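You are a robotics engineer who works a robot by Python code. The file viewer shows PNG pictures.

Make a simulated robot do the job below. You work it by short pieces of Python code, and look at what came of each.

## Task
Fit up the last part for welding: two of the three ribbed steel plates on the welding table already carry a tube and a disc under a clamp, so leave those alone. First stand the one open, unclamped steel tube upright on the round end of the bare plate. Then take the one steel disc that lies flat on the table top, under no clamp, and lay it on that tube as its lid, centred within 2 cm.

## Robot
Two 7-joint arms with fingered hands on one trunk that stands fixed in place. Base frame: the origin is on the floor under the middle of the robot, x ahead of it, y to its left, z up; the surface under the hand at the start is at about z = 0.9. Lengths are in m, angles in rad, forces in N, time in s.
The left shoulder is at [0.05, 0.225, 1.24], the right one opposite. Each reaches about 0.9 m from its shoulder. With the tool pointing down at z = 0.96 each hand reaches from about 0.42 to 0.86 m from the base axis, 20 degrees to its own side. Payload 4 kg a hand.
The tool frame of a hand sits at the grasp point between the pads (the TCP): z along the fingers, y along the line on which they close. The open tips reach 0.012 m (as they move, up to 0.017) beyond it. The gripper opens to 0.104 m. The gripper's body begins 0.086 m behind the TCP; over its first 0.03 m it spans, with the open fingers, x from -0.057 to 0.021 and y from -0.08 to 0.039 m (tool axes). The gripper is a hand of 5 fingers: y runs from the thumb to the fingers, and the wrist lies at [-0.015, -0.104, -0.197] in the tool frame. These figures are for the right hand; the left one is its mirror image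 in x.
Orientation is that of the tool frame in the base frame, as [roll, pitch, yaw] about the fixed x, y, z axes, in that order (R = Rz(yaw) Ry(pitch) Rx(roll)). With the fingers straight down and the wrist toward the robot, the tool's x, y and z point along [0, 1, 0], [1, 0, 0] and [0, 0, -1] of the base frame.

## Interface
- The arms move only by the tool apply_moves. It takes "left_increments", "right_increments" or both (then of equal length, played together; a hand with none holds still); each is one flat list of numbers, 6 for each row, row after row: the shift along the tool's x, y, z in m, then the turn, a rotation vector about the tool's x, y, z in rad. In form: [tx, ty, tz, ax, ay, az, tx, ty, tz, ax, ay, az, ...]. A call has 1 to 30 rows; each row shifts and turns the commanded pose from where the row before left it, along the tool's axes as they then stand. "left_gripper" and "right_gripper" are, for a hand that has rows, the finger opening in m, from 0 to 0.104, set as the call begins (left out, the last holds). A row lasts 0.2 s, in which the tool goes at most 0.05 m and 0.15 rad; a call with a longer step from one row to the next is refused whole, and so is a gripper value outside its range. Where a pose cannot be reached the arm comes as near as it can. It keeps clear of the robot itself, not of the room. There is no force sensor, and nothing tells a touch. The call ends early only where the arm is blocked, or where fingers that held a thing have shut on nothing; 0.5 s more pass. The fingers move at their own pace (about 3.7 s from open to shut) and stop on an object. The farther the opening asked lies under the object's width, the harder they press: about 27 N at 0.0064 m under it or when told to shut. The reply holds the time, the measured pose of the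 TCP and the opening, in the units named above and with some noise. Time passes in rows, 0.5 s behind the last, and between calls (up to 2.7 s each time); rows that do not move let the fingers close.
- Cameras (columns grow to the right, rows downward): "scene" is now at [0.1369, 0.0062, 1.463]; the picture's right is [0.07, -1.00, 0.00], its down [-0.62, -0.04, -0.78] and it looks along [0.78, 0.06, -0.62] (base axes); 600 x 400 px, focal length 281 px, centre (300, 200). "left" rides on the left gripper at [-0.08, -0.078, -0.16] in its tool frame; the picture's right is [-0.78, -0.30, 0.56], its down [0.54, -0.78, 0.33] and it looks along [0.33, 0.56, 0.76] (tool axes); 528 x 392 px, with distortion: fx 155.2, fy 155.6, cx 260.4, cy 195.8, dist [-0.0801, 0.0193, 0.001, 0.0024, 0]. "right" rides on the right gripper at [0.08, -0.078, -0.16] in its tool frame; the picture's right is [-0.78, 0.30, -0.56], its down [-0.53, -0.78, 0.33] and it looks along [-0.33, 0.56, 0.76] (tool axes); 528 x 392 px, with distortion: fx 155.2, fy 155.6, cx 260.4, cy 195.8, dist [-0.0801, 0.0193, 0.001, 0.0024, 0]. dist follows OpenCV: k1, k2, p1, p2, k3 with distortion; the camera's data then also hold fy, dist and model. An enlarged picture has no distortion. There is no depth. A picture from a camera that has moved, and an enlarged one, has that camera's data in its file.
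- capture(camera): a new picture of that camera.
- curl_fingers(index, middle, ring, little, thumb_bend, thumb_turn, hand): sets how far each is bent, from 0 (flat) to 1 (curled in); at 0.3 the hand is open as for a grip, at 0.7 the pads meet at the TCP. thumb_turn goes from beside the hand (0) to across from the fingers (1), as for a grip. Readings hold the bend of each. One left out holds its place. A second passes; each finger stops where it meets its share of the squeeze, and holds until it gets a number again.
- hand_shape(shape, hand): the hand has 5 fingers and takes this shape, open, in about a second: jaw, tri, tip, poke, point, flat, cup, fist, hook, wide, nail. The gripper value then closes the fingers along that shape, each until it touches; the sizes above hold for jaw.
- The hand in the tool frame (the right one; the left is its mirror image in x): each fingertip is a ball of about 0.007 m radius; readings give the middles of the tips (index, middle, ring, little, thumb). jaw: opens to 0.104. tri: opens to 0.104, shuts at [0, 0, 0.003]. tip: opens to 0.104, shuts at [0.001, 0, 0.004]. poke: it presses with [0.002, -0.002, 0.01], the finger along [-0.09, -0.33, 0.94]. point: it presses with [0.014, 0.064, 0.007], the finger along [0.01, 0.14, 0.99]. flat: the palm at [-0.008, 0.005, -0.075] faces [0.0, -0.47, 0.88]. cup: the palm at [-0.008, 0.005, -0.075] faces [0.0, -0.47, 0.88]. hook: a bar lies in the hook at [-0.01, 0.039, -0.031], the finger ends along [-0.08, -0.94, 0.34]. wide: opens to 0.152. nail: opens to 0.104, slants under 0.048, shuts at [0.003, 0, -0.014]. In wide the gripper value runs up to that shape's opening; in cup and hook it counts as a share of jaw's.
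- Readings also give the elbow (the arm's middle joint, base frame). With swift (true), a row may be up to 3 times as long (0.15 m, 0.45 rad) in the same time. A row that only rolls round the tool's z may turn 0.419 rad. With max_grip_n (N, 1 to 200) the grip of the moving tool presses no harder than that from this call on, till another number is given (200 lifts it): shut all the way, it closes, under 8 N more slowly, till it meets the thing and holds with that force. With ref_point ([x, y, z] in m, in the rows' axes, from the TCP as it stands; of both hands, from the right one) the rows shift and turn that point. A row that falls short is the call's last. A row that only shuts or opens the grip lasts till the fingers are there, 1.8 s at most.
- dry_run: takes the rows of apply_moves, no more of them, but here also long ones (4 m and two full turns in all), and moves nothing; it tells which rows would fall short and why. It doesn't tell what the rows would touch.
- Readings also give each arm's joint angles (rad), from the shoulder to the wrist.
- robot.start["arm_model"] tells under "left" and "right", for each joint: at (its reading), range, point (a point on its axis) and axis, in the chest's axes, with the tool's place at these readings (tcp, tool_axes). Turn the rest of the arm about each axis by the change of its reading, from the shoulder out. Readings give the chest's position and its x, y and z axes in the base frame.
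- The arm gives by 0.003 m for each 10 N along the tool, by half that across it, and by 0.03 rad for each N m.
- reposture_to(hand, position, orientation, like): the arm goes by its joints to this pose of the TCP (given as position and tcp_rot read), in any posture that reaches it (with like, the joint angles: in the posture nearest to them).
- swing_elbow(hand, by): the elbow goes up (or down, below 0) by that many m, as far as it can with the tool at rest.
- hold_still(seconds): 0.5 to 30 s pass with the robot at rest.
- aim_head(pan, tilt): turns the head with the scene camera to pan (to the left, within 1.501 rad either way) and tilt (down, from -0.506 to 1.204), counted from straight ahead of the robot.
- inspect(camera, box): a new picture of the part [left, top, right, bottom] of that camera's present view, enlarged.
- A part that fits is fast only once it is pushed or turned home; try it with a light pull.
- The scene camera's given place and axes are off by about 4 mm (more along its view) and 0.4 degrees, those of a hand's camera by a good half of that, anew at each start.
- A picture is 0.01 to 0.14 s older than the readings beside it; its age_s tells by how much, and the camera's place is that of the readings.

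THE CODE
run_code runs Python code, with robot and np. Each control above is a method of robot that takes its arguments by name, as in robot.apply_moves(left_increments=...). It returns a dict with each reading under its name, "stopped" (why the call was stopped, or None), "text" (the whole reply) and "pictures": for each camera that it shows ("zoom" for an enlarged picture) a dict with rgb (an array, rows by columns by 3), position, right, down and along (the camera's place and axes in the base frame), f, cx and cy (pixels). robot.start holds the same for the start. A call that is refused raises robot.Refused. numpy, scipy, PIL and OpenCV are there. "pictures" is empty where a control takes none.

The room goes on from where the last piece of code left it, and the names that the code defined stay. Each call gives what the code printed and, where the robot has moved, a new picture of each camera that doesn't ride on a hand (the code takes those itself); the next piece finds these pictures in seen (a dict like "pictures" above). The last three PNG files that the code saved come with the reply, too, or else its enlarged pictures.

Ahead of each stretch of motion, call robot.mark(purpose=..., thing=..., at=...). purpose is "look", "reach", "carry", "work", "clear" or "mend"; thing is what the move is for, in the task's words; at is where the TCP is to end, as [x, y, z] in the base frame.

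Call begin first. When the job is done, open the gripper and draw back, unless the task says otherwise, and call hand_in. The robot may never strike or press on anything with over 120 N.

Request:
begin()

```text
The code runs in /workdir/runs/start0.
clock: 0.0
left_position: [0.4852, 0.2471, 1.1771]
left_tcp_rot: [3.141, -0.001, 1.617]
left_opening: 0.1035
left_shape: jaw
left_bend: [0.3, 0.3, 0.3, 0.3, 0.3, 0.97]
left_fingertips: [[-0.0065, 0.0582, 0.0031], [0.011, 0.0589, 0.0045], [0.0279, 0.06, -0.001], [0.0429, 0.057, -0.0191], [0.0003, -0.0597, 0.0015]]
left_joint angles: [1.351, 0.997, -0.843, 2.149, 1.168, -1.782, 0.983]
left_elbow: [0.2534, 0.5121, 1.2114]
right_position: [0.5316, -0.1545, 1.2032]
right_tcp_rot: [-3.141, 0.0, 1.619]
right_opening: 0.1038
right_shape: jaw
right_bend: [0.3, 0.3, 0.3, 0.3, 0.3, 0.97]
right_fingertips: [[0.0067, 0.0578, 0.003], [-0.0101, 0.0589, 0.0035], [-0.0272, 0.0594, -0.0006], [-0.0436, 0.0563, -0.0193], [-0.0003, -0.0589, 0.0018]]
right_joint angles: [1.843, 0.805, -1.41, 1.95, 1.304, -1.536, 1.089]
right_elbow: [0.2983, -0.4652, 1.3119]
chest position: [-0.0005, 0.0002, 1.2402]
chest axes: [[1.0, 0.0, 0.0], [0.0, 1.0, 0.0], [0.0, 0.0, 1.0]]
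head pan, tilt: [0.072, 0.668]
at 0 s; pictures: scene
```

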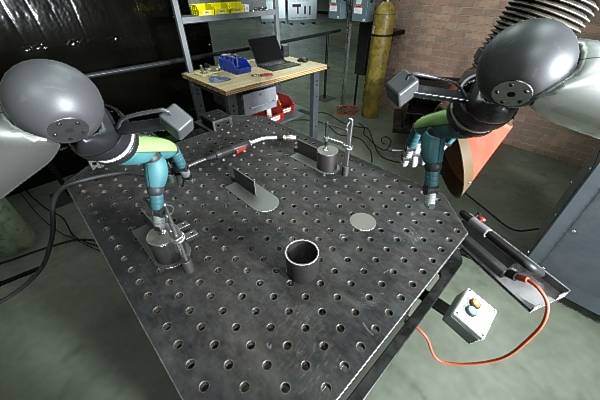

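```python
import json
from PIL import Image
print(robot.start.keys())
print(robot.start['arm_model'])
p=robot.start['pictures']['scene']
print({k:v for k,v in p.items() if k!='rgb'})
zs={}
for n,b in dict(tube=[270,225,340,295],disc=[335,197,390,247],plate=[215,155,295,225]).items():
    r=robot.inspect(camera='scene',box=b)
    z=r['pictures']['zoom']; zs[n]=z
    print(n,z['rgb'].shape,{k:v for k,v in z.items() if k!='rgb'})
    Image.fromarray(z['rgb']).save(n+'.png')
```

```text
dict_keys(['stopped', 'text', 'clock', 'left_position', 'left_tcp_rot', 'left_opening', 'left_shape', 'left_bend', 'left_fingertips', 'left_joint angles', 'left_elbow', 'right_position', 'right_tcp_rot', 'right_opening', 'right_shape', 'right_bend', 'right_fingertips', 'right_joint angles', 'right_elbow', 'chest position', 'chest axes', 'head pan, tilt', 'pictures', 'arm_model'])
{'left': {'at': [1.35001, 0.99711, -0.84317, 2.14885, 1.16693, -1.78128, 0.98314], 'range': [[-1.15192, 2.96706], [-0.40143, 2.56563], [-2.56563, 2.56563], [0.03491, 2.51327], [-2.86234, 2.86234], [-2.00713, 2.00713], [-3.00197, 3.00197]], 'point': [[0.05, 0.155, 0.0], [0.05, 0.225, 0.0], [0.1056, 0.3132, -0.0125], [0.2505, 0.5108, -0.0314], [0.3041, 0.4362, 0.0243], [0.3816, 0.257, 0.1351], [0.4146, 0.2585, 0.0911]], 'axis': [[0.0, -1.0, 0.0], [0.219, 0.0, 0.9757], [-0.5296, -0.8399, 0.1189], [0.3815, -0.361, -0.851], [-0.3452, 0.7984, -0.4934], [-0.6386, -0.5851, -0.4999], [-0.6005, -0.0274, 0.7991]], 'slides': [False, False, False, False, False, False, False], 'tcp': [0.4865, 0.2468, -0.0623], 'tool_axes': [[-0.0465, 0.9989, -0.0006], [0.9989, 0.0465, -0.0008], [-0.0008, -0.0007, -1.0]]}, 'right': {'at': [1.84307, 0.80407, -1.4104, 1.95006, 1.30411, -1.53606, 1.08943], 'range': [[-1.15192, 2.96706], [-0.40143, 2.56563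], [-2.56563, 2.56563], [0.03491, 2.51327], [-2.86234, 2.86234], [-2.00713, 2.00713], [-3.00197, 3.00197]], 'point': [[0.05, -0.155, 0.0], [0.05, -0.225, 0.0], [0.1202, -0.3006, 0.0196], [0.2967, -0.4634, 0.0722], [0.3507, -0.3763, 0.1047], [0.429, -0.1737, 0.1612], [0.4621, -0.1721, 0.1172]], 'axis': [[0.0, -1.0, 0.0], [0.2689, 0.0, -0.9632], [0.6683, -0.7202, 0.1865], [-0.3762, -0.1108, 0.9199], [0.3488, 0.9029, 0.2514], [0.7289, -0.4299, 0.5328], [0.6009, 0.0287, -0.7988]], 'slides': [False, False, False, False, False, False, False], 'tcp': [0.5326, -0.1537, -0.0361], 'tool_axes': [[-0.0465, 0.9989, 0.0009], [0.9989, 0.0465, -0.0003], [-0.0004, 0.0008, -1.0]]}}
{'position': array([0.1369, 0.0062, 1.463 ]), 'right': array([ 0.0719, -0.9974,  0.    ]), 'down': array([-0.6182, -0.0445, -0.7847]), 'along': array([ 0.7827,  0.0564, -0.6198]), 'f': 281.0, 'cx': 300.0, 'cy': 200.0, 'age_s': 0.035}
tube (400, 600, 3) {'position': array([0.1369, 0.0062, 1.463 ]), 'right': array([ 0.0719, -0.9974,  0.    ]), 'down': array([-0.6182, -0.0445, -0.7847]), 'along': array([ 0.7827,  0.0564, -0.6198]), 'f': 1605.5, 'cx': 271.4, 'cy': -142.9, 'age_s': 0.035}
disc (400, 600, 3) {'position': array([0.1369, 0.0062, 1.463 ]), 'right': array([ 0.0719, -0.9974,  0.    ]), 'down': array([-0.6182, -0.0445, -0.7847]), 'along': array([ 0.7827,  0.0564, -0.6198]), 'f': 2247.7, 'cx': -200.0, 'cy': 24.0, 'age_s': 0.035}
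plate (400, 600, 3) {'position': array([0.1369, 0.0062, 1.463 ]), 'right': array([ 0.0719, -0.9974,  0.    ]), 'down': array([-0.6182, -0.0445, -0.7847]), 'along': array([ 0.7827,  0.0564, -0.6198]), 'f': 1605.5, 'cx': 557.1, 'cy': 257.1, 'age_s': 0.035}
at 0 s; pictures: tube.png, disc.png, plate.png
```

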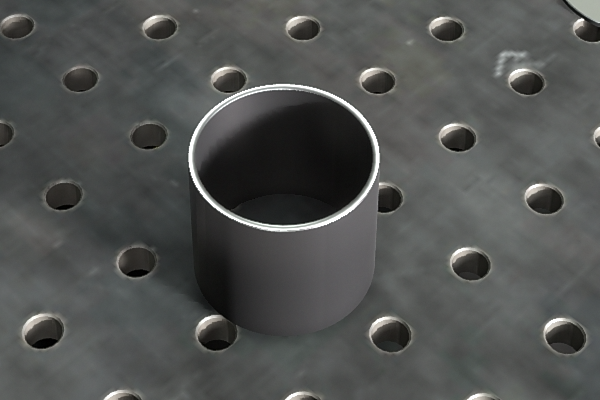

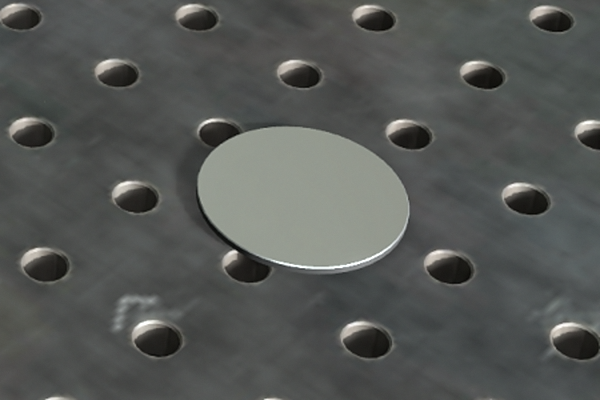

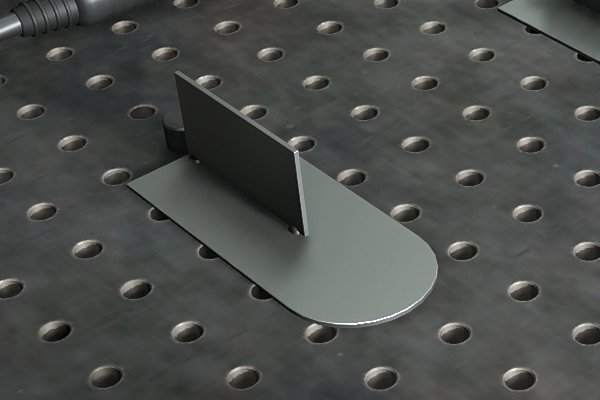

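```python
r=robot.inspect(camera='scene',box=[285,115,375,185]); zs['done1']=r['pictures']['zoom']
Image.fromarray(zs['done1']['rgb']).save('done1.png')
hc={}
for c in ['left','right']:
    r=robot.capture(camera=c); z=r['pictures'][c]; hc[c]=z
    print({k:v for k,v in z.items() if k!='rgb'})
    Image.fromarray(z['rgb']).resize((1056,784),Image.LANCZOS).save(c+'.png')
```

```text
{'position': array([0.4133, 0.1631, 1.3386]), 'right': array([-0.2611, -0.7895, -0.5553]), 'down': array([-0.8009,  0.4984, -0.3319]), 'along': array([ 0.5389,  0.3581, -0.7625]), 'f': 155.2, 'cx': 260.4, 'cy': 195.8, 'fy': 155.6, 'dist': array([-0.0801,  0.0193,  0.001 ,  0.0024,  0.    ]), 'model': 'radial', 'age_s': 0.046}
{'position': array([ 0.4515, -0.0766,  1.3637]), 'right': array([ 0.3331, -0.7607,  0.5572]), 'down': array([-0.7506, -0.5716, -0.3314]), 'along': array([ 0.5705, -0.3078, -0.7614]), 'f': 155.2, 'cx': 260.4, 'cy': 195.8, 'fy': 155.6, 'dist': array([-0.0801,  0.0193,  0.001 ,  0.0024,  0.    ]), 'model': 'radial', 'age_s': 0.025}
at 0 s; pictures: done1.png, left.png, right.png
```

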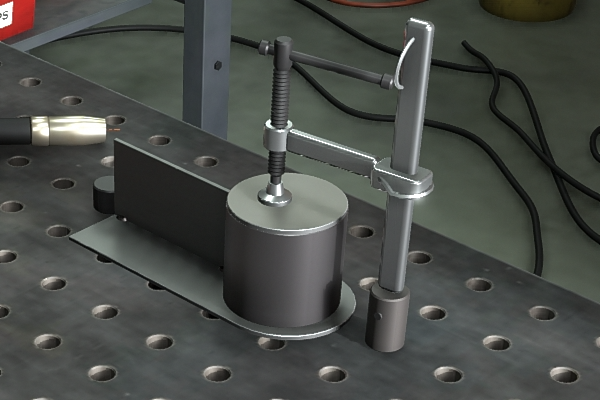

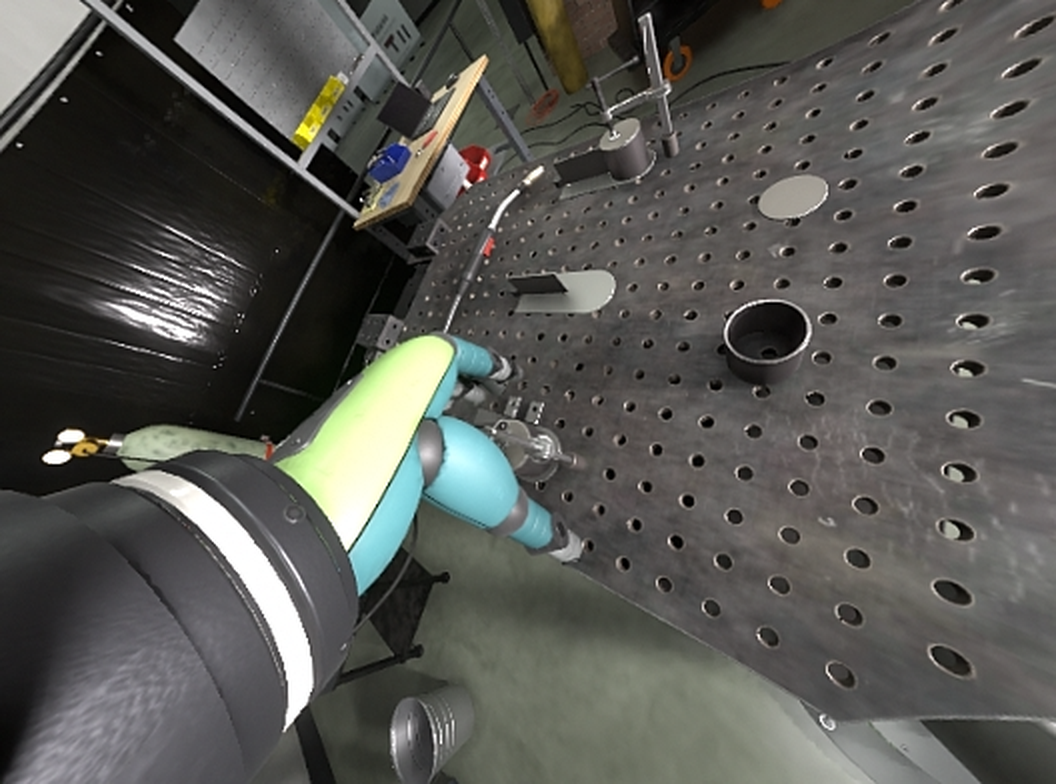

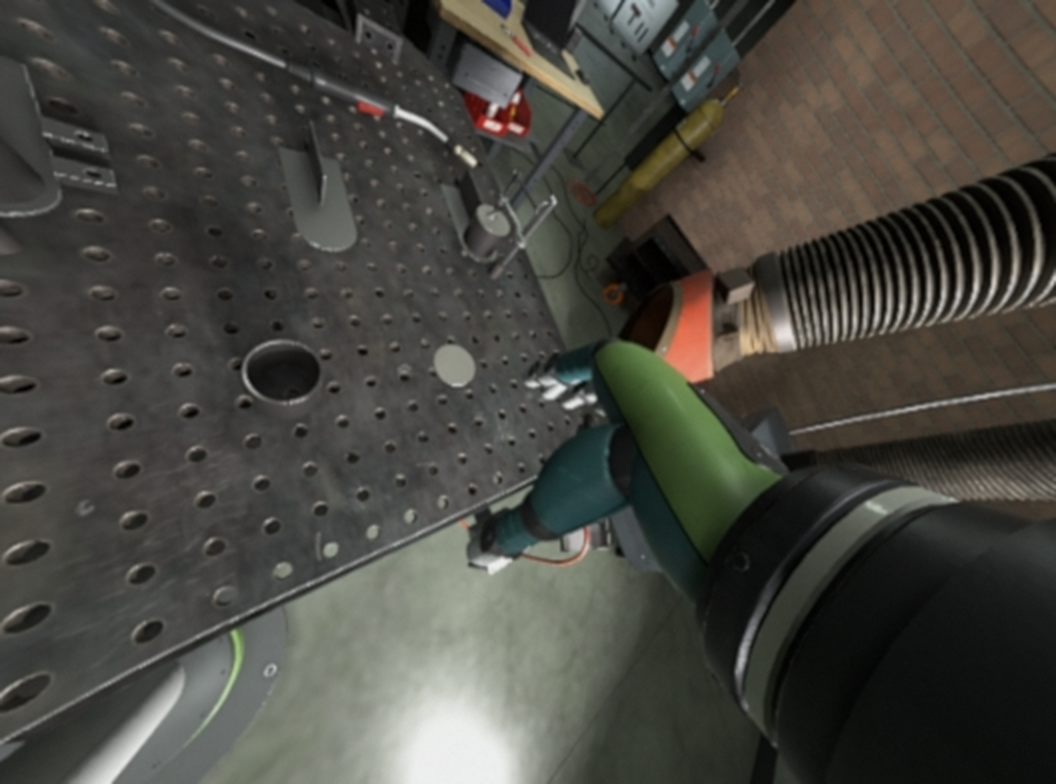

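```python
import cv2
from scipy.spatial.transform import Rotation as Rot
from scipy.optimize import least_squares
def ray(p,u,v):
    if 'dist' in p and p.get('dist') is not None:
        K=np.array([[p['f'],0,p['cx']],[0,p.get('fy',p['f']),p['cy']],[0,0,1]])
        x,y=cv2.undistortPointsIter(np.array([[[u,v]]],float),K,np.array(p['dist']),None,None,(3,100,1e-9))[0,0]
    else:
        x=(u-p['cx'])/p['f']; y=(v-p['cy'])/p.get('fy',p['f'])
    d=np.array(p['along'])+x*np.array(p['right'])+y*np.array(p['down'])
    return np.array(p['position']),d/np.linalg.norm(d)
def bp(p,u,v,z):
    o,d=ray(p,u,v); return o+d*(z-o[2])/d[2]
def proj(p,P):
    P=np.atleast_2d(P)-np.array(p['position'])
    x=P@np.array(p['right']);y=P@np.array(p['down']);z=P@np.array(p['along'])
    x=x/z;y=y/z
    if p.get('dist') is not None:
        k1,k2,p1,p2,k3=p['dist'];r2=x*x+y*y;s=1+k1*r2+k2*r2*r2+k3*r2**3
        x,y=x*s+2*p1*x*y+p2*(r2+2*x*x),y*s+p1*(r2+2*y*y)+2*p2*x*y
    return np.c_[p['cx']+p['f']*x,p['cy']+p.get('fy',p['f'])*y]
for pts,n in [([(17,26),(159,27),(302,28),(446,29),(80,79),(228,80),(377,81),(526,82),(43,331),(216,333),(390,334),(565,336)],'tube'),([(21,17),(197,17),(374,18),(551,19),(45,265),(449,267),(157,339),(366,340)],'disc')]:
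    for q in pts: print(n,q,bp(zs[n],*q,0.9).round(4))
for n,c,b in [('Ltube','left',[350,135,420,205]),('Ldisc','left',[367,75,427,125]),('Lplate','left',[245,120,320,170])]:
    z=robot.inspect(camera=c,box=b)['pictures']['zoom']; zs[n]=z
    print(n,z['rgb'].shape,{k:v for k,v in z.items() if k!='rgb'})
    Image.fromarray(z['rgb']).save(n+'.png')
```

```text
tube (17, 26) [0.703  0.1743 0.9   ]
tube (159, 27) [0.7074 0.1035 0.9   ]
tube (302, 28) [0.7119 0.0323 0.9   ]
tube (446, 29) [ 0.7163 -0.0393  0.9   ]
tube (80, 79) [0.6693 0.137  0.9   ]
tube (228, 80) [0.6738 0.0658 0.9   ]
tube (377, 81) [ 0.6783 -0.0057  0.9   ]
tube (526, 82) [ 0.6828 -0.0771  0.9   ]
tube (43, 331) [0.527  0.1286 0.9   ]
tube (216, 333) [0.5312 0.0575 0.9   ]
tube (390, 334) [ 0.5359 -0.0139  0.9   ]
tube (565, 336) [ 0.5401 -0.0856  0.9   ]
disc (21, 17) [ 0.8589 -0.0317  0.9   ]
disc (197, 17) [ 0.864  -0.1029  0.9   ]
disc (374, 18) [ 0.8685 -0.1744  0.9   ]
disc (551, 19) [ 0.873  -0.2459  0.9   ]
disc (45, 265) [ 0.7161 -0.0395  0.9   ]
disc (449, 267) [ 0.7255 -0.1827  0.9   ]
disc (157, 339) [ 0.6827 -0.0773  0.9   ]
disc (366, 340) [ 0.6874 -0.1488  0.9   ]
Ltube (393, 528, 3) {'position': array([0.4133, 0.1631, 1.3386]), 'right': array([-0.2611, -0.7895, -0.5553]), 'down': array([-0.8009,  0.4984, -0.3319]), 'along': array([ 0.5389,  0.3581, -0.7625]), 'f': 812.1, 'cx': -423.2, 'cy': 342.2, 'age_s': 0.046}
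Ldisc (393, 528, 3) {'position': array([0.4133, 0.1631, 1.3386]), 'right': array([-0.2611, -0.7895, -0.5553]), 'down': array([-0.8009,  0.4984, -0.3319]), 'along': array([ 0.5389,  0.3581, -0.7625]), 'f': 1069.4, 'cx': -740.8, 'cy': 904.0, 'age_s': 0.046}
Lplate (393, 528, 3) {'position': array([0.4133, 0.1631, 1.3386]), 'right': array([-0.2611, -0.7895, -0.5553]), 'down': array([-0.8009,  0.4984, -0.3319]), 'along': array([ 0.5389,  0.3581, -0.7625]), 'f': 1064.9, 'cx': 108.2, 'cy': 552.0, 'age_s': 0.046}
at 0 s; pictures: Ltube.png, Ldisc.png, Lplate.png
```

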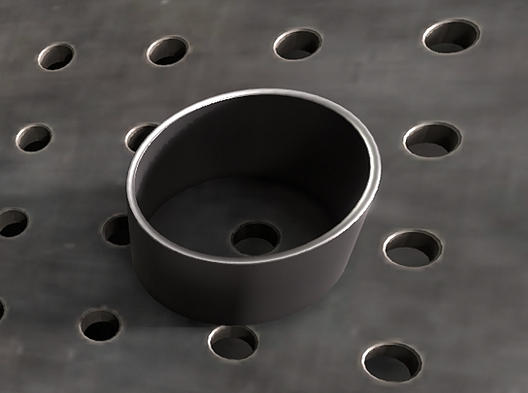

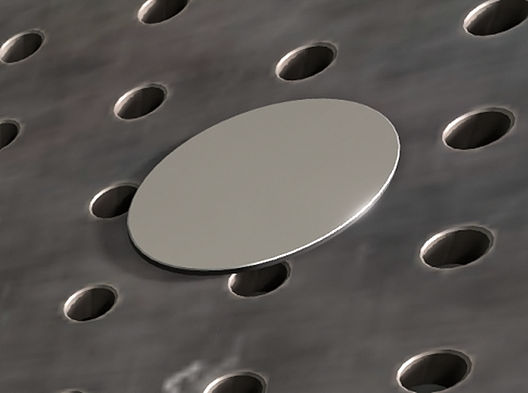

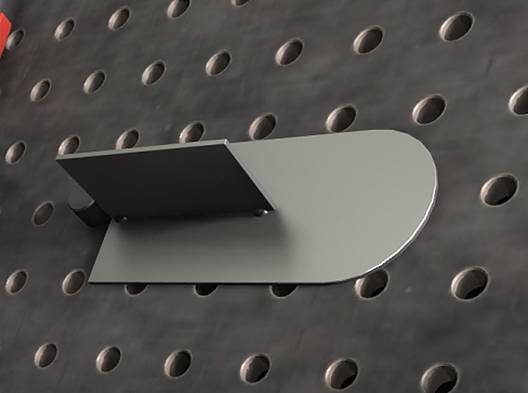

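```python
def ortho(p,x0,x1,y0,y1,z,res=0.0005):
    xs=np.arange(x1,x0,-res); ys=np.arange(y1,y0,-res)
    X,Y=np.meshgrid(xs,ys,indexing='ij')
    uv=proj(p,np.c_[X.ravel(),Y.ravel(),np.full(X.size,z)]).astype(np.float32)
    return cv2.remap(p['rgb'],uv[:,0].reshape(X.shape),uv[:,1].reshape(X.shape),cv2.INTER_CUBIC)
views={'scene':[],'left':[],'right':[]}
for b in [[200,160,300,230],[290,160,390,230],[200,220,300,290],[300,200,400,270],[340,230,440,300],[170,290,280,360],[270,290,380,360],[180,340,280,400]]:
    views['scene'].append(robot.inspect(camera='scene',box=b)['pictures']['zoom'])
for b in [[270,100,360,170],[340,70,430,140],[290,160,380,230],[360,130,450,200],[340,210,430,280],[410,150,500,220],[410,60,500,130]]:
    views['left'].append(robot.inspect(camera='left',box=b)['pictures']['zoom'])
for b in [[100,80,190,150],[170,120,260,190],[90,150,180,220],[160,170,250,240],[30,180,120,250],[30,100,120,170]]:
    views['right'].append(robot.inspect(camera='right',box=b)['pictures']['zoom'])
for c in views:
    im=None
    for p in views[c]:
        o=ortho(p,0.35,1.0,-0.3,0.35,0.9,0.0007)
        if im is None: im=o
        else:
            m=cv2.erode((o.sum(2)>0).astype(np.uint8),np.ones((5,5)))>0
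            im[m]=o[m]
    Image.fromarray(im).save('o_'+c+'.png')
```

```text
at 0 s; pictures: o_scene.png, o_left.png, o_right.png
```

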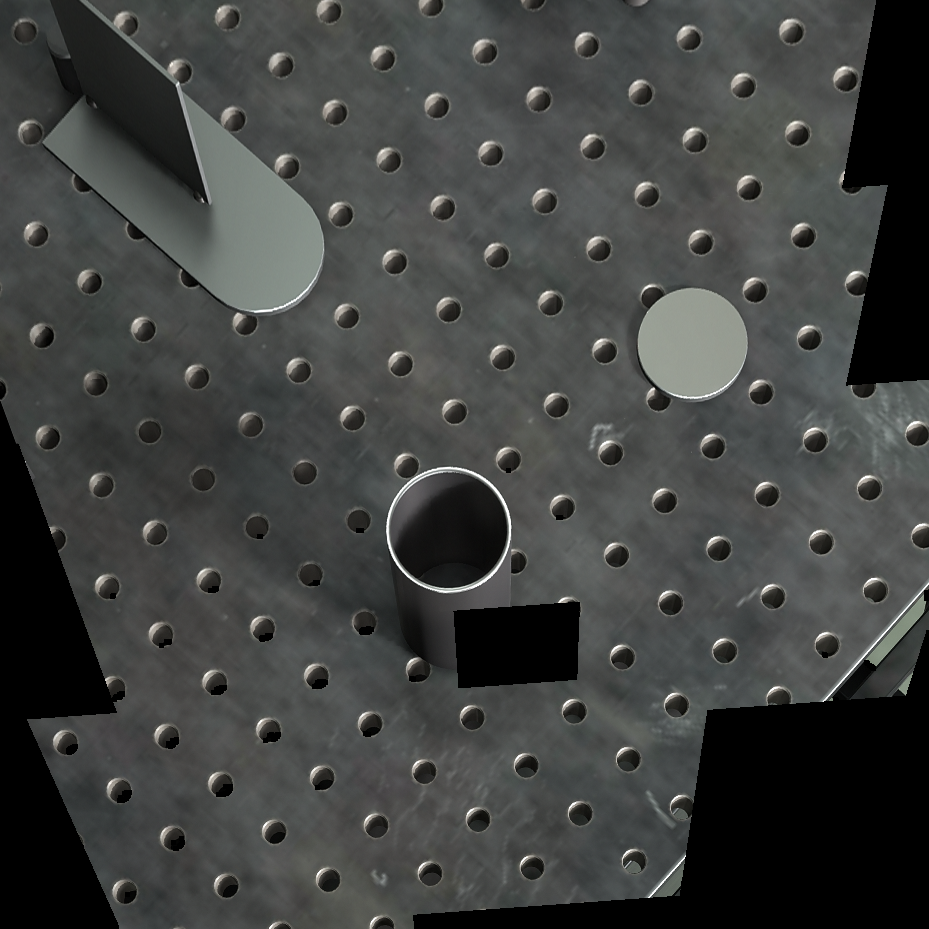

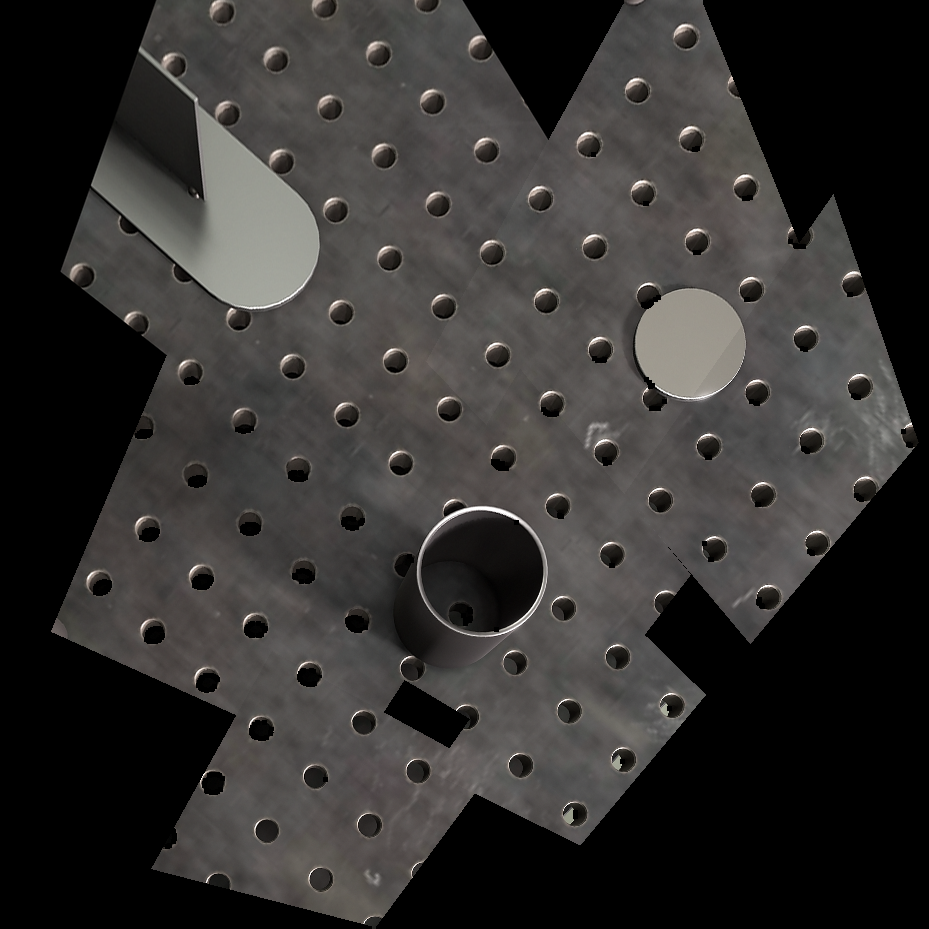

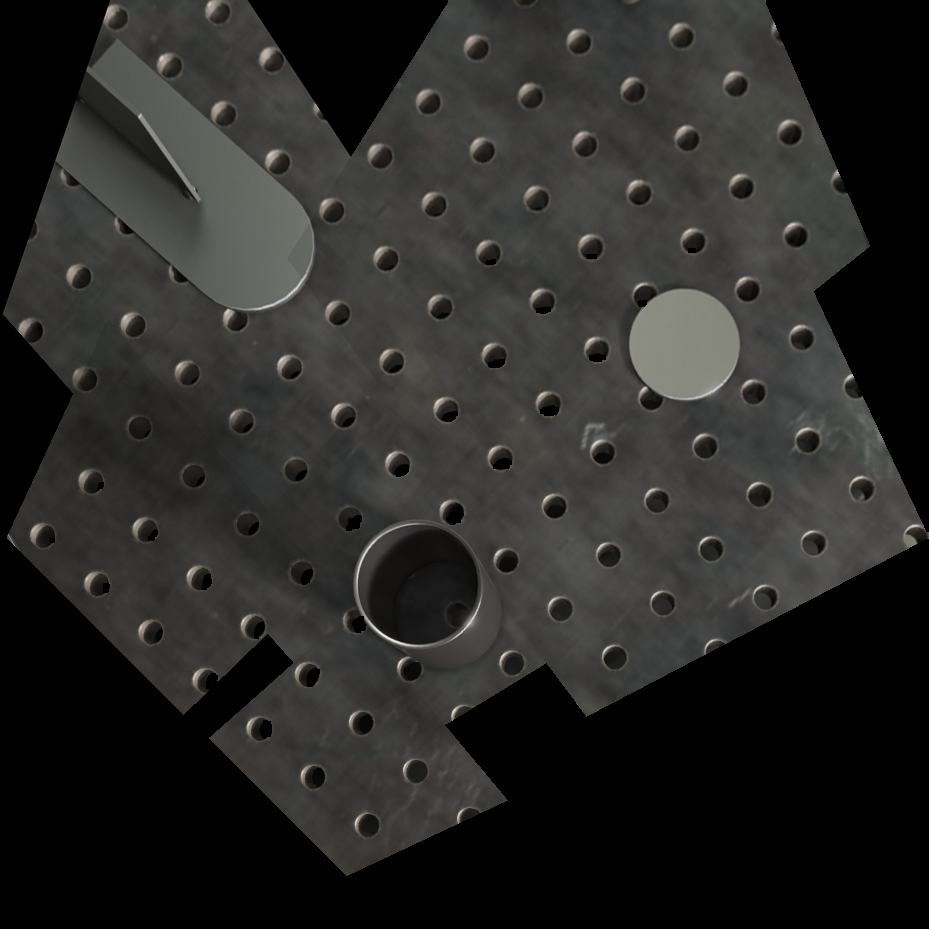

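```python
from scipy import ndimage as ndi
def px2w(u,v,res=0.0007): return np.array([1.0-v*res,0.35-u*res])
# initial grid from left view
g0=px2w(503,458); ga=(px2w(696,241)-g0)/4
th0=np.arctan2(ga[1],ga[0]); print(g0,ga,np.linalg.norm(ga),th0)
def gridpt(g,i,j):
    x0,y0,th,z,s=g
    return np.c_[x0+s*(i*np.cos(th)-j*np.sin(th)),y0+s*(i*np.sin(th)+j*np.cos(th)),np.full(np.size(i),z)]
G0=[g0[0],g0[1],th0,0.9,0.0507]
def find_holes(p,G,search=0.008):
    out=[]
    res=0.00025
    H,W=p['rgb'].shape[:2]
    for i in range(-12,13):
        for j in range(-12,13):
            P=gridpt(G,i,j)[0]
            if (P-p['position'])@p['along']<0.05: continue
            w=0.012+search
            uv=proj(p,P+np.array([[w,w,0],[w,-w,0],[-w,w,0],[-w,-w,0]]))
            if uv.min()<0 or uv[:,0].max()>W or uv[:,1].max()>H: continue
            o=ortho(p,P[0]-w,P[0]+w,P[1]-w,P[1]+w,G[3],res).astype(np.float32).mean(2)
            o=np.log(o+10)
            gx=ndi.gaussian_filter(o,1.2,order=(0,1));gy=ndi.gaussian_filter(o,1.2,order=(1,0))
            m=np.hypot(gx,gy); wt=np.minimum(m/0.02,1)
            c2=(gx*gx-gy*gy)/(m*m+1e-9)*wt; s2=2*gx*gy/(m*m+1e-9)*wt
            k=44; yy,xx=np.mgrid[-k:k+1,-k:k+1]; rr=np.hypot(xx,yy)*res; a=np.arctan2(yy,xx)
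            ring=np.exp(-((rr-0.0086)/0.0006)**2)
            sc=(cv2.filter2D(c2,-1,(ring*np.cos(2*a)).astype(np.float32))+cv2.filter2D(s2,-1,(ring*np.sin(2*a)).astype(np.float32)))/ring.sum()
            v,u=np.unravel_index(sc.argmax(),sc.shape)
            if sc.max()<0.6: continue
            Q=np.array([P[0]+w-v*res,P[1]+w-u*res,G[3]])
            d=Q-p['position']
            out.append((i,j,d@p['right']/(d@p['along']),d@p['down']/(d@p['along']),sc.max()))
    return out
obs={c:np.array(sum([find_holes(p,G0) for p in views[c]],[])) for c in views}
print({c:len(o) for c,o in obs.items()})
def camR(p): return np.c_[p['right'],p['down'],p['along']]
def corr(p,d):
    q=dict(p); R=camR(p); R2=R@Rot.from_rotvec(d[3:]).as_matrix()
    q['position']=np.array(p['position'])+R@d[:3]; q['right'],q['down'],q['along']=R2.T
    return q
cams=['scene','left','right']
sig={'scene':np.array([.003,.003,.005,.005,.005,.005]),'left':np.array([.002,.002,.003,.003,.003,.003]),'right':np.array([.002,.002,.003,.003,.003,.003])}
def resid(x,fix=True,raw=False):
    g=list(x[:4])+[0.05 if fix else x[4]]
    r=[]
    for k,c in enumerate(cams):
        d=x[5+6*k:11+6*k]; q=corr(views[c][0],d); o=obs[c]
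        P=(gridpt(g,o[:,0],o[:,1])-q['position'])@camR(q)
        r.append(((P[:,:2]/P[:,2:]-o[:,2:4])/0.0008).ravel())
        if not raw: r.append(d/sig[c])
    return r if raw else np.concatenate(r)
for fix in [False,True]:
    s=least_squares(resid,np.r_[G0,np.zeros(18)],args=(fix,),loss='soft_l1',f_scale=2,x_scale=0.001)
    print(s.x[:5].round(5)); print(s.x[5:].reshape(3,6).round(4)); print([np.std(r) for r in resid(s.x,fix,True)])
G=list(s.x[:4])+[0.05]; D={c:s.x[5+6*k:11+6*k] for k,c in enumerate(cams)}
```

```text
[ 0.6794 -0.0021] [ 0.037975 -0.033775] 0.050821759611410555 -0.726928300067697
{'scene': 145, 'left': 70, 'right': 74}
[ 6.7876e-01 -2.1000e-04 -7.2924e-01  9.0316e-01  5.0460e-02]
[[-0.0027 -0.0017  0.0001  0.001  -0.0024  0.0053]
 [ 0.0009  0.0006  0.0002  0.0006 -0.0027 -0.0014]
 [ 0.0008  0.0002  0.0006 -0.0001 -0.0016  0.0014]]
[np.float64(0.3109760399740302), np.float64(0.9787908517674057), np.float64(1.0024698095293414)]
[ 6.7599e-01  1.1000e-04 -7.2924e-01  9.0760e-01 -1.8400e-03]
[[-0.0028 -0.0025  0.0022  0.001  -0.0024  0.0053]
 [ 0.0016  0.0002 -0.0008  0.0006 -0.0027 -0.0014]
 [-0.      0.     -0.0002 -0.0001 -0.0016  0.0014]]
[np.float64(0.3110118803932714), np.float64(0.9789285663664835), np.float64(1.0021352210660155)]
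at 0 s; pictures: none, as the robot has not moved
```

```python
def tri(rays):
    A=np.zeros((3,3));b=np.zeros(3)
    for o,d in rays:
        M=np.eye(3)-np.outer(d,d);A+=M;b+=M@o
    P=np.linalg.solve(A,b)
    return P,[float(np.linalg.norm(np.cross(P-o,d)).round(4)) for o,d in rays]
def oray(c,u,v):
    p=views[c][0]; P=np.r_[px2w(u,v),0.9]; uv=proj(p,P)[0]
    return ray(corr(p,D[c]),*uv)
print('tube rim',tri([oray('scene',449,529.5),oray('left',482.5,571.5),oray('right',418.5,583.5)]))
print('disc top',tri([oray('scene',693,343),oray('left',691,343.5),oray('right',684.5,344)]))
print('rib foot',tri([oray('scene',209,203),oray('left',205,198),oray('right',199,200)]))
print('rib top',tri([oray('scene',181,84),oray('left',196,99),oray('right',141,117)]))
S={n:corr(zs[n],D['left' if n[0]=='L' else 'scene']) for n in zs}
print('plate corner',tri([ray(S['plate'],126.5,184),ray(S['Lplate'],89,282)]))
print('rib top far',tri([ray(S['plate'],175,72),ray(S['Lplate'],56,159)]))
a=ortho(S['plate'],0.76,0.96,0.10,0.33,0.9115,0.0004); b=ortho(S['Lplate'],0.76,0.96,0.10,0.33,0.9115,0.0004)
Image.fromarray(np.hstack([a,b])).save('a.png')
a=ortho(S['tube'],0.51,0.63,-0.025,0.095,0.975,0.00025); b=ortho(S['Ltube'],0.51,0.63,-0.025,0.095,0.975,0.00025)
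Image.fromarray(np.hstack([a,b])).save('b.png')
a=ortho(S['disc'],0.70,0.81,-0.18,-0.07,0.912,0.0002); b=ortho(S['Ldisc'],0.70,0.81,-0.18,-0.07,0.912,0.0002)
Image.fromarray(np.hstack([a,b])).save('c.png')
```

```text
tube rim (array([0.56889511, 0.03688895, 0.97380081]), [0.0003, 0.0003, 0.0002])
disc top (array([ 0.75188302, -0.12716901,  0.91034006]), [0.0001, 0.0001, 0.0001])
rib foot (array([0.85098227, 0.20550906, 0.9105519 ]), [0.0004, 0.0003, 0.0002])
rib top (array([0.85024012, 0.20387545, 0.96828469]), [0.0013, 0.001, 0.0006])
plate corner (array([0.88939882, 0.31969651, 0.91331793]), [0.0002, 0.0002])
rib top far (array([0.92653907, 0.29178283, 0.96840528]), [0.0002, 0.0002])
at 0 s; pictures: a.png, b.png, c.png
```

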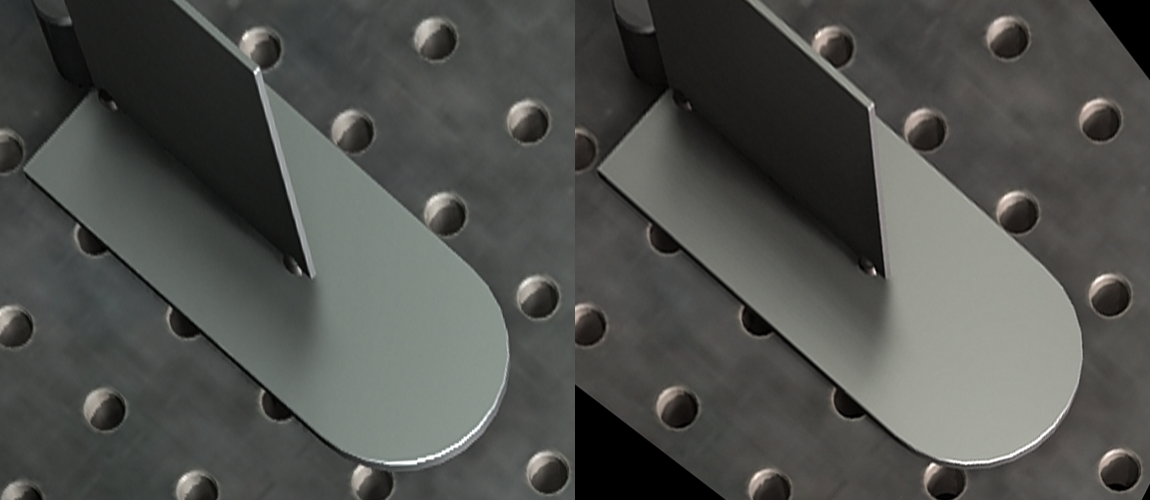

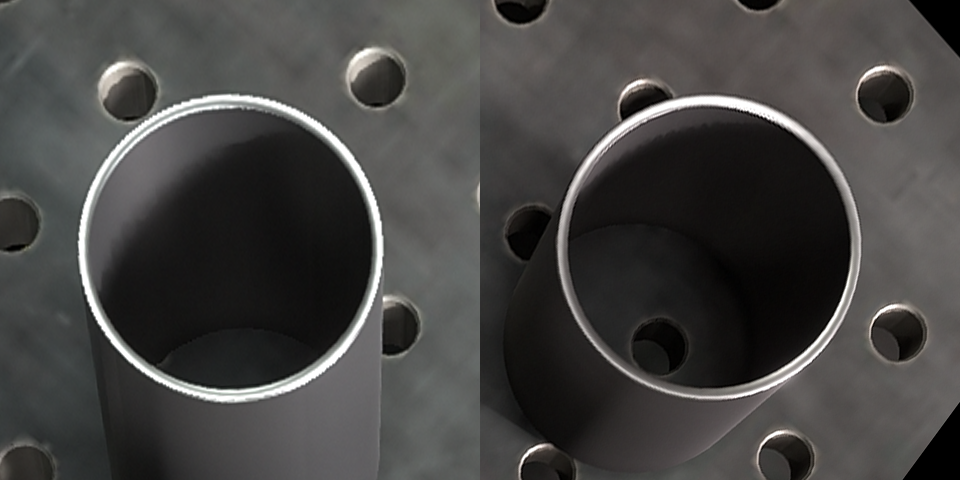

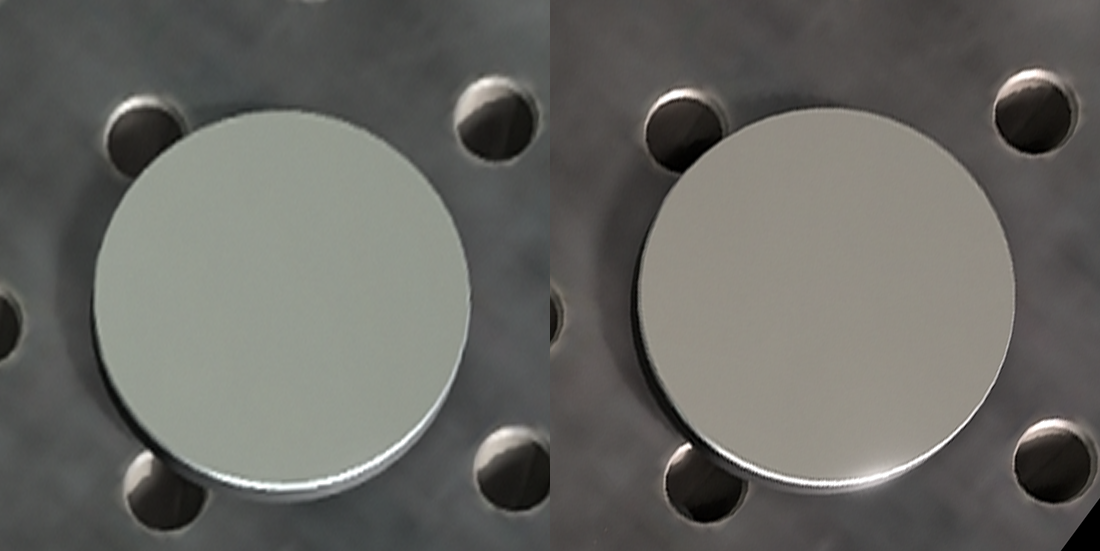

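```python
z=robot.inspect(camera='scene',box=[385,120,475,215])['pictures']['zoom']; zs['Rhand']=z; Image.fromarray(z['rgb']).resize((1200,800),Image.LANCZOS).save('a.png')
z=robot.inspect(camera='left',box=[205,160,315,290])['pictures']['zoom']; zs['Lhand']=z; Image.fromarray(z['rgb']).resize((1056,786),Image.LANCZOS).save('b.png')
z=robot.inspect(camera='scene',box=[120,150,220,280])['pictures']['zoom']; zs['Lhand2']=z; Image.fromarray(z['rgb']).resize((1200,800),Image.LANCZOS).save('c.png')
st=robot.start
def pose(r,h='left'): return np.array(r[h+'_position']),Rot.from_euler('xyz',r[h+'_tcp_rot']).as_matrix()
def Rdown(yaw,tx=0,ty=0):
    # yaw: heading of tool y; tx: turn about tool x; ty: about tool y
    return Rot.from_euler('z',yaw).as_matrix()@np.array([[0,1,0],[1,0,0],[0,0,-1.]])@Rot.from_euler('x',tx).as_matrix()@Rot.from_euler('y',ty).as_matrix()
def incs(start,poses):
    p,R=start; out=[]
    for q,Q in poses:
        out+=list(R.T@(np.array(q)-p))+list(Rot.from_matrix(R.T@Q).as_rotvec()); p,R=np.array(q),Q
    return [float(v) for v in out]
for name,h,P,R in [('tube','left',[0.569,0.037,0.95],Rdown(-0.5)),('plate','left',[0.819,0.171,0.955],Rdown(-0.1)),('plate','left',[0.819,0.171,0.955],Rdown(-0.5)),('lid','left',[0.819,0.171,0.992],Rdown(0.05)),('disc','left',[0.751,-0.127,0.922],Rdown(-0.33)),('disc','right',[0.751,-0.127,0.922],Rdown(0.1)),('lid','right',[0.819,0.171,0.992],Rdown(0.35))]:
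    r=robot.dry_run(**{h+'_increments':incs(pose(st,h),[(P,R)])})
    print(name,h,r['text'])
```

```text
tube left every row is in reach
left fingertips at the last pose, as now bent (base frame): [[0.618, 0.003, 0.948], [0.627, 0.018, 0.947], [0.636, 0.032, 0.951], [0.641, 0.047, 0.97], [0.518, 0.065, 0.949]]
plate left every row is in reach
left fingertips at the last pose, as now bent (base frame): [[0.877, 0.159, 0.952], [0.88, 0.175, 0.951], [0.882, 0.192, 0.955], [0.881, 0.207, 0.974], [0.761, 0.176, 0.953]]
plate left left hand would fall short: row 1 (row 1: the arm is stretched; short by 0.012 m and 0.017 rad; no clear posture reaches the last pose from here; it does with the tool turned by [0.14, -0.506, 0.0] rad about the base axes)
left fingertips at the last pose, as now bent (base frame): [[0.868, 0.137, 0.952], [0.877, 0.152, 0.951], [0.886, 0.166, 0.955], [0.891, 0.181, 0.974], [0.768, 0.199, 0.953]]
lid left every row is in reach
left fingertips at the last pose, as now bent (base frame): [[0.878, 0.167, 0.989], [0.878, 0.184, 0.988], [0.879, 0.201, 0.992], [0.875, 0.216, 1.011], [0.761, 0.167, 0.99]]
disc left left hand would fall short: row 1 (row 1: the arm is stretched; short by 0.01 m and 0.0 rad; no clear posture reaches the last pose from here; it does with the tool turned by [-0.175, -0.489, 0.0] rad about the base axes)
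left fingertips at the last pose, as now bent (base frame): [[0.805, -0.152, 0.92], [0.811, -0.136, 0.919], [0.818, -0.121, 0.923], [0.82, -0.105, 0.942], [0.696, -0.109, 0.921]]
disc right every row is in reach
right fingertips at the last pose, as now bent (base frame): [[0.809, -0.115, 0.92], [0.812, -0.131, 0.919], [0.813, -0.148, 0.923], [0.813, -0.164, 0.942], [0.693, -0.132, 0.921]]
lid right right hand would fall short: row 1 (row 1: joint 2 at its end (1 is at the shoulder); short by 0.096 m and 0.07 rad; no clear posture reaches the last pose from here)
right fingertips at the last pose, as now bent (base frame): [[0.873, 0.197, 0.99], [0.88, 0.181, 0.989], [0.886, 0.165, 0.993], [0.889, 0.151, 1.012], [0.765, 0.151, 0.991]]
at 0 s; pictures: scene, a.png, b.png, c.png
```

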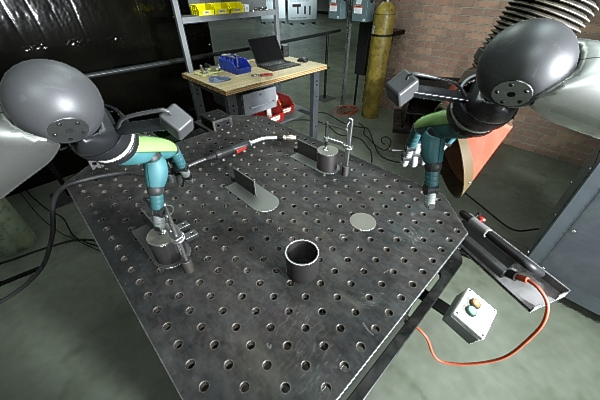

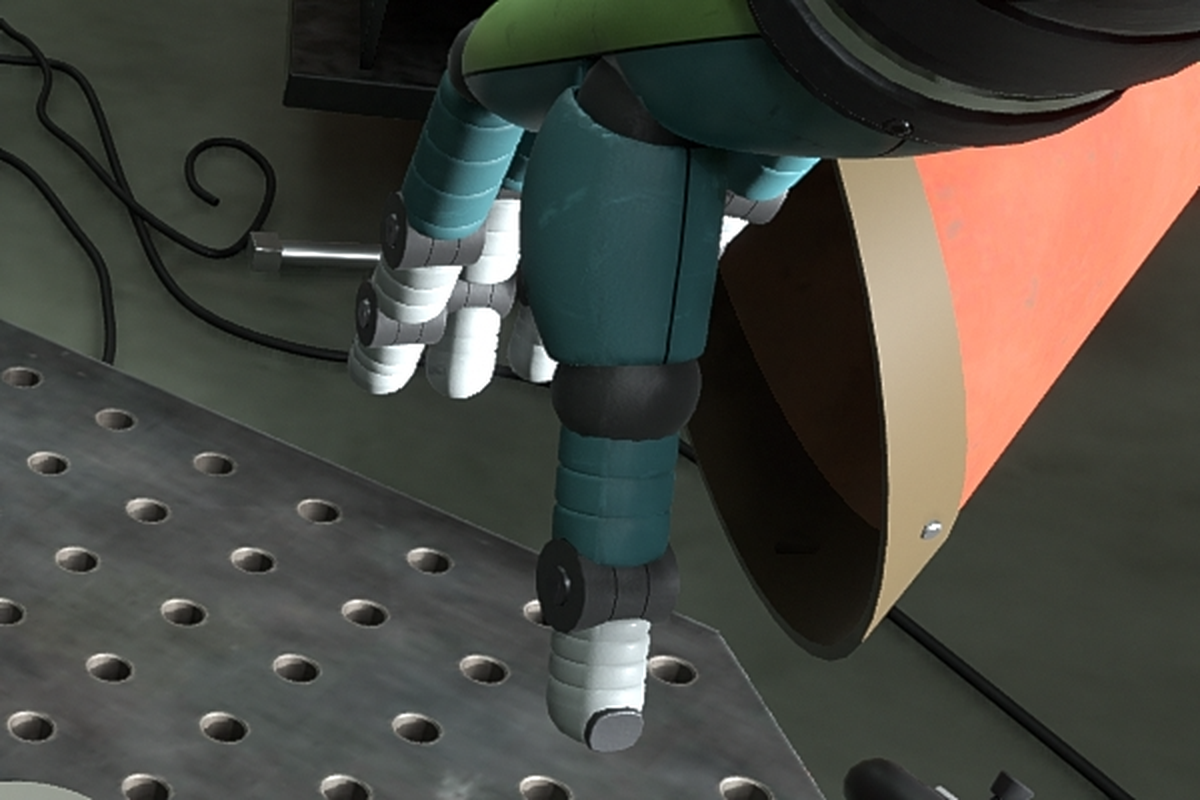

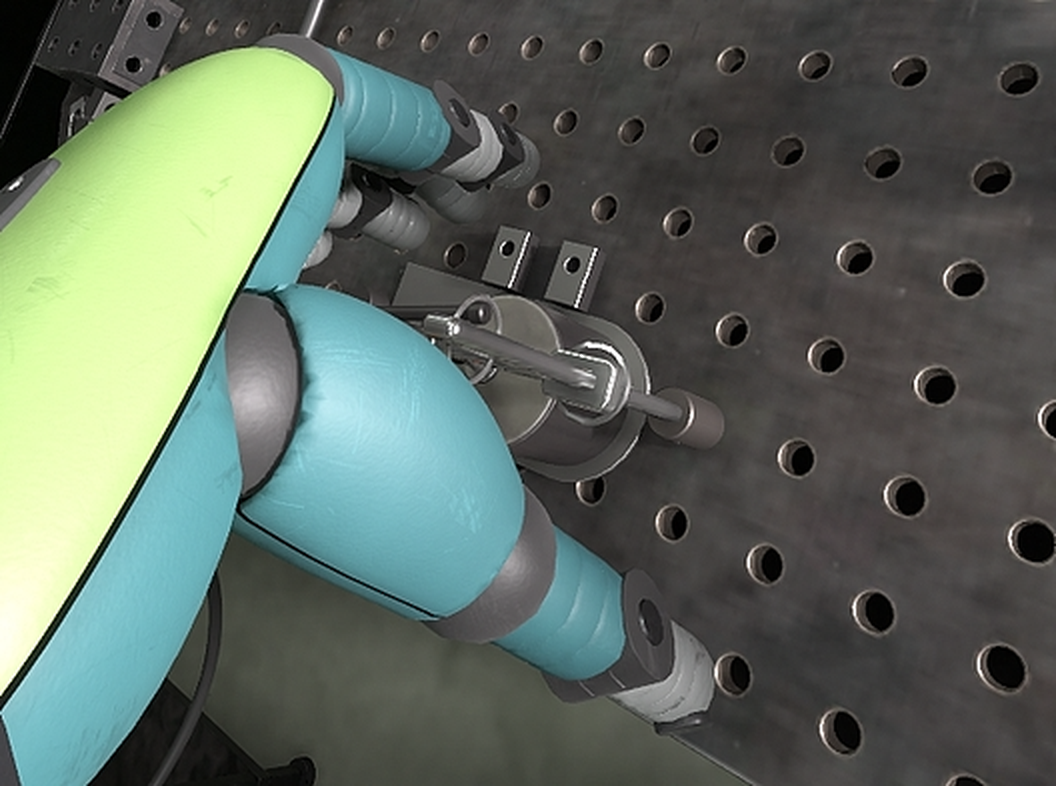

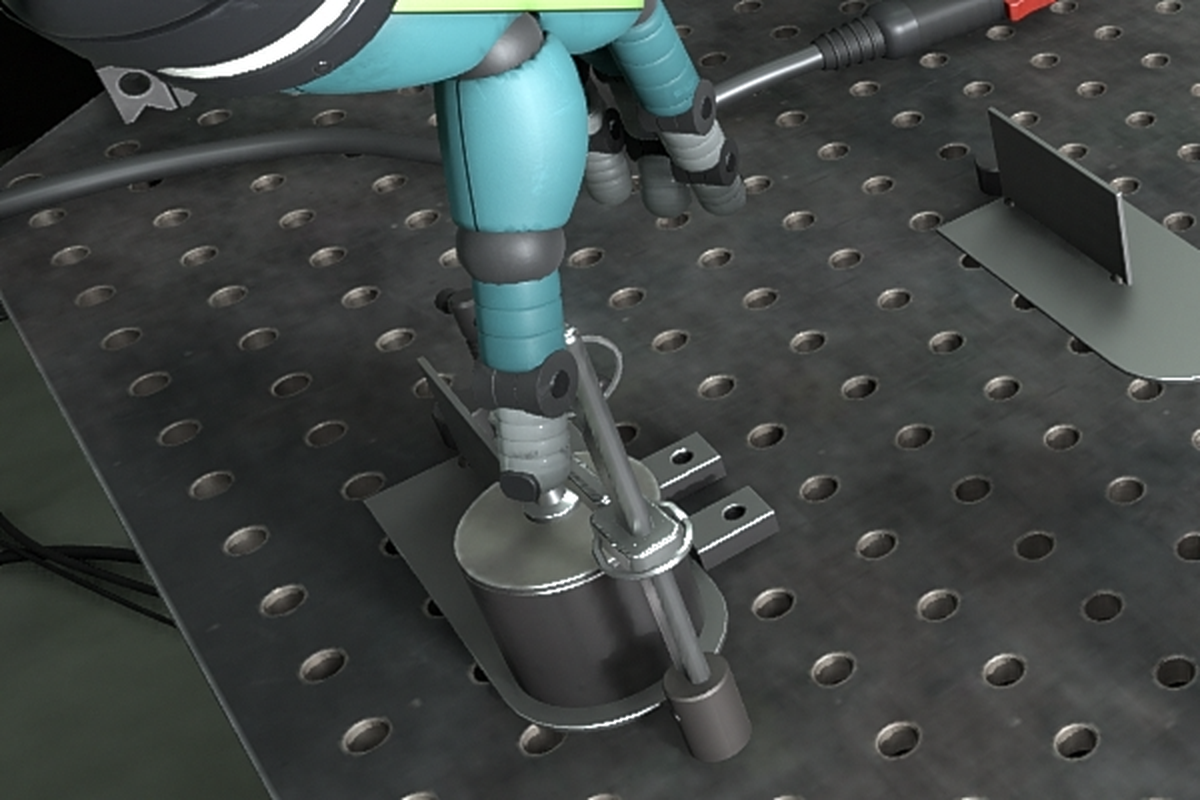

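```python
print('clamp top',tri([ray(corr(zs['Lhand2'],D['scene']),285,167.5),ray(corr(zs['Lhand'],D['left']),220,162.5)]))
from scipy.interpolate import CubicSpline
from scipy.spatial.transform import Slerp
cmd=[np.array([0.4855,0.247,1.1773]),Rot.from_euler('xyz',[np.pi,0,1.6173]).as_matrix()]
def bez(ctrl,t):
    c=[np.array(x,float) for x in ctrl]
    while len(c)>1: c=[(1-t)*a+t*b for a,b in zip(c[:-1],c[1:])]
    return c[0]
def path(start,ctrl,R1,n,rot_span=(0,1)):
    ts=np.linspace(0,1,400); P=np.array([bez([start[0]]+list(ctrl),t) for t in ts])
    L=np.r_[0,np.cumsum(np.linalg.norm(np.diff(P,axis=0),axis=1))+1e-9*ts[1:]]
    sl=Slerp([0,1],Rot.from_matrix([start[1],R1])); out=[]
    for k in range(1,n+1):
        s=0.5-0.5*np.cos(np.pi*k/n)
        q=np.array([np.interp(s*L[-1],L,P[:,i]) for i in range(3)])
        out.append((q,sl(np.clip((s-rot_span[0])/(rot_span[1]-rot_span[0]),0,1)).as_matrix()))
    return out
def show(r):
    p,R=pose(r)
    print('t',r['clock'],'stopped',r['stopped'],'pos',p,'err',(p-cmd[0]).round(4),'roterr',Rot.from_matrix(cmd[1].T@R).as_rotvec().round(4),'open',r['left_opening'])
    print(' bend',r['left_bend'],'tips',r['left_fingertips']); print(' tips base',(p+np.array(r['left_fingertips'])@R.T).round(4).tolist())
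    print(' q',r['left_joint angles'],'elbow',r['left_elbow'])
def go(poses,**kw):
    global cmd,last
    r=robot.apply_moves(left_increments=incs(cmd,poses),**kw)
    cmd=[np.array(poses[-1][0]),poses[-1][1]]; last=r; show(r)
    if r['stopped'] or 'short' in r['text']: print(r['text'])
    return r
def dry(poses): print(robot.dry_run(left_increments=incs(cmd,poses))['text'])
robot.mark(purpose='reach',thing='open steel tube',at=[0.569,0.037,0.962])
r=robot.hand_shape(shape='tri',hand='left'); show(r)
pp=path(cmd,[[0.51,0.12,1.17],[0.569,0.036,1.13],[0.569,0.036,1.02]],Rdown(-0.25),11)
dry(pp)
z=robot.inspect(camera='left',box=[205,160,315,290])['pictures']['zoom']; Image.fromarray(z['rgb']).resize((1056,786),Image.LANCZOS).save('b.png')
z=robot.inspect(camera='scene',box=[120,130,220,240])['pictures']['zoom']; Image.fromarray(z['rgb']).resize((1200,800),Image.LANCZOS).save('c.png')
```

```text
clamp top (array([0.55464007, 0.31213821, 1.11135648]), [0.0017, 0.0017])
t 0.9 stopped None pos [0.4852 0.2471 1.1771] err [-0.0003  0.0001 -0.0002] roterr [-0.0006  0.001   0.0003] open 0.1021
 bend [0.31, 0.3, 0.92, 0.92, 0.3, 0.97] tips [[-0.0088, 0.0577, 0.0029], [0.0081, 0.0597, 0.0041], [0.0248, -0.0082, -0.0505], [0.037, -0.008, -0.0561], [0.0003, -0.0597, 0.0015]]
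 tips base [[0.5432, 0.241, 1.1742], [0.5445, 0.258, 1.173], [0.4758, 0.2714, 1.2276], [0.4755, 0.2836, 1.2332], [0.4256, 0.2446, 1.1756]]
 q [1.351, 0.997, -0.843, 2.149, 1.166, -1.782, 0.983] elbow [0.2534, 0.5121, 1.2114]
every row is in reach
left fingertips at the last pose, as now bent (base frame): [[0.624, 0.013, 1.018], [0.629, 0.03, 1.017], [0.568, 0.062, 1.071], [0.57, 0.074, 1.077], [0.513, 0.05, 1.019]]
at 1 s; pictures: scene, b.png, c.png
```

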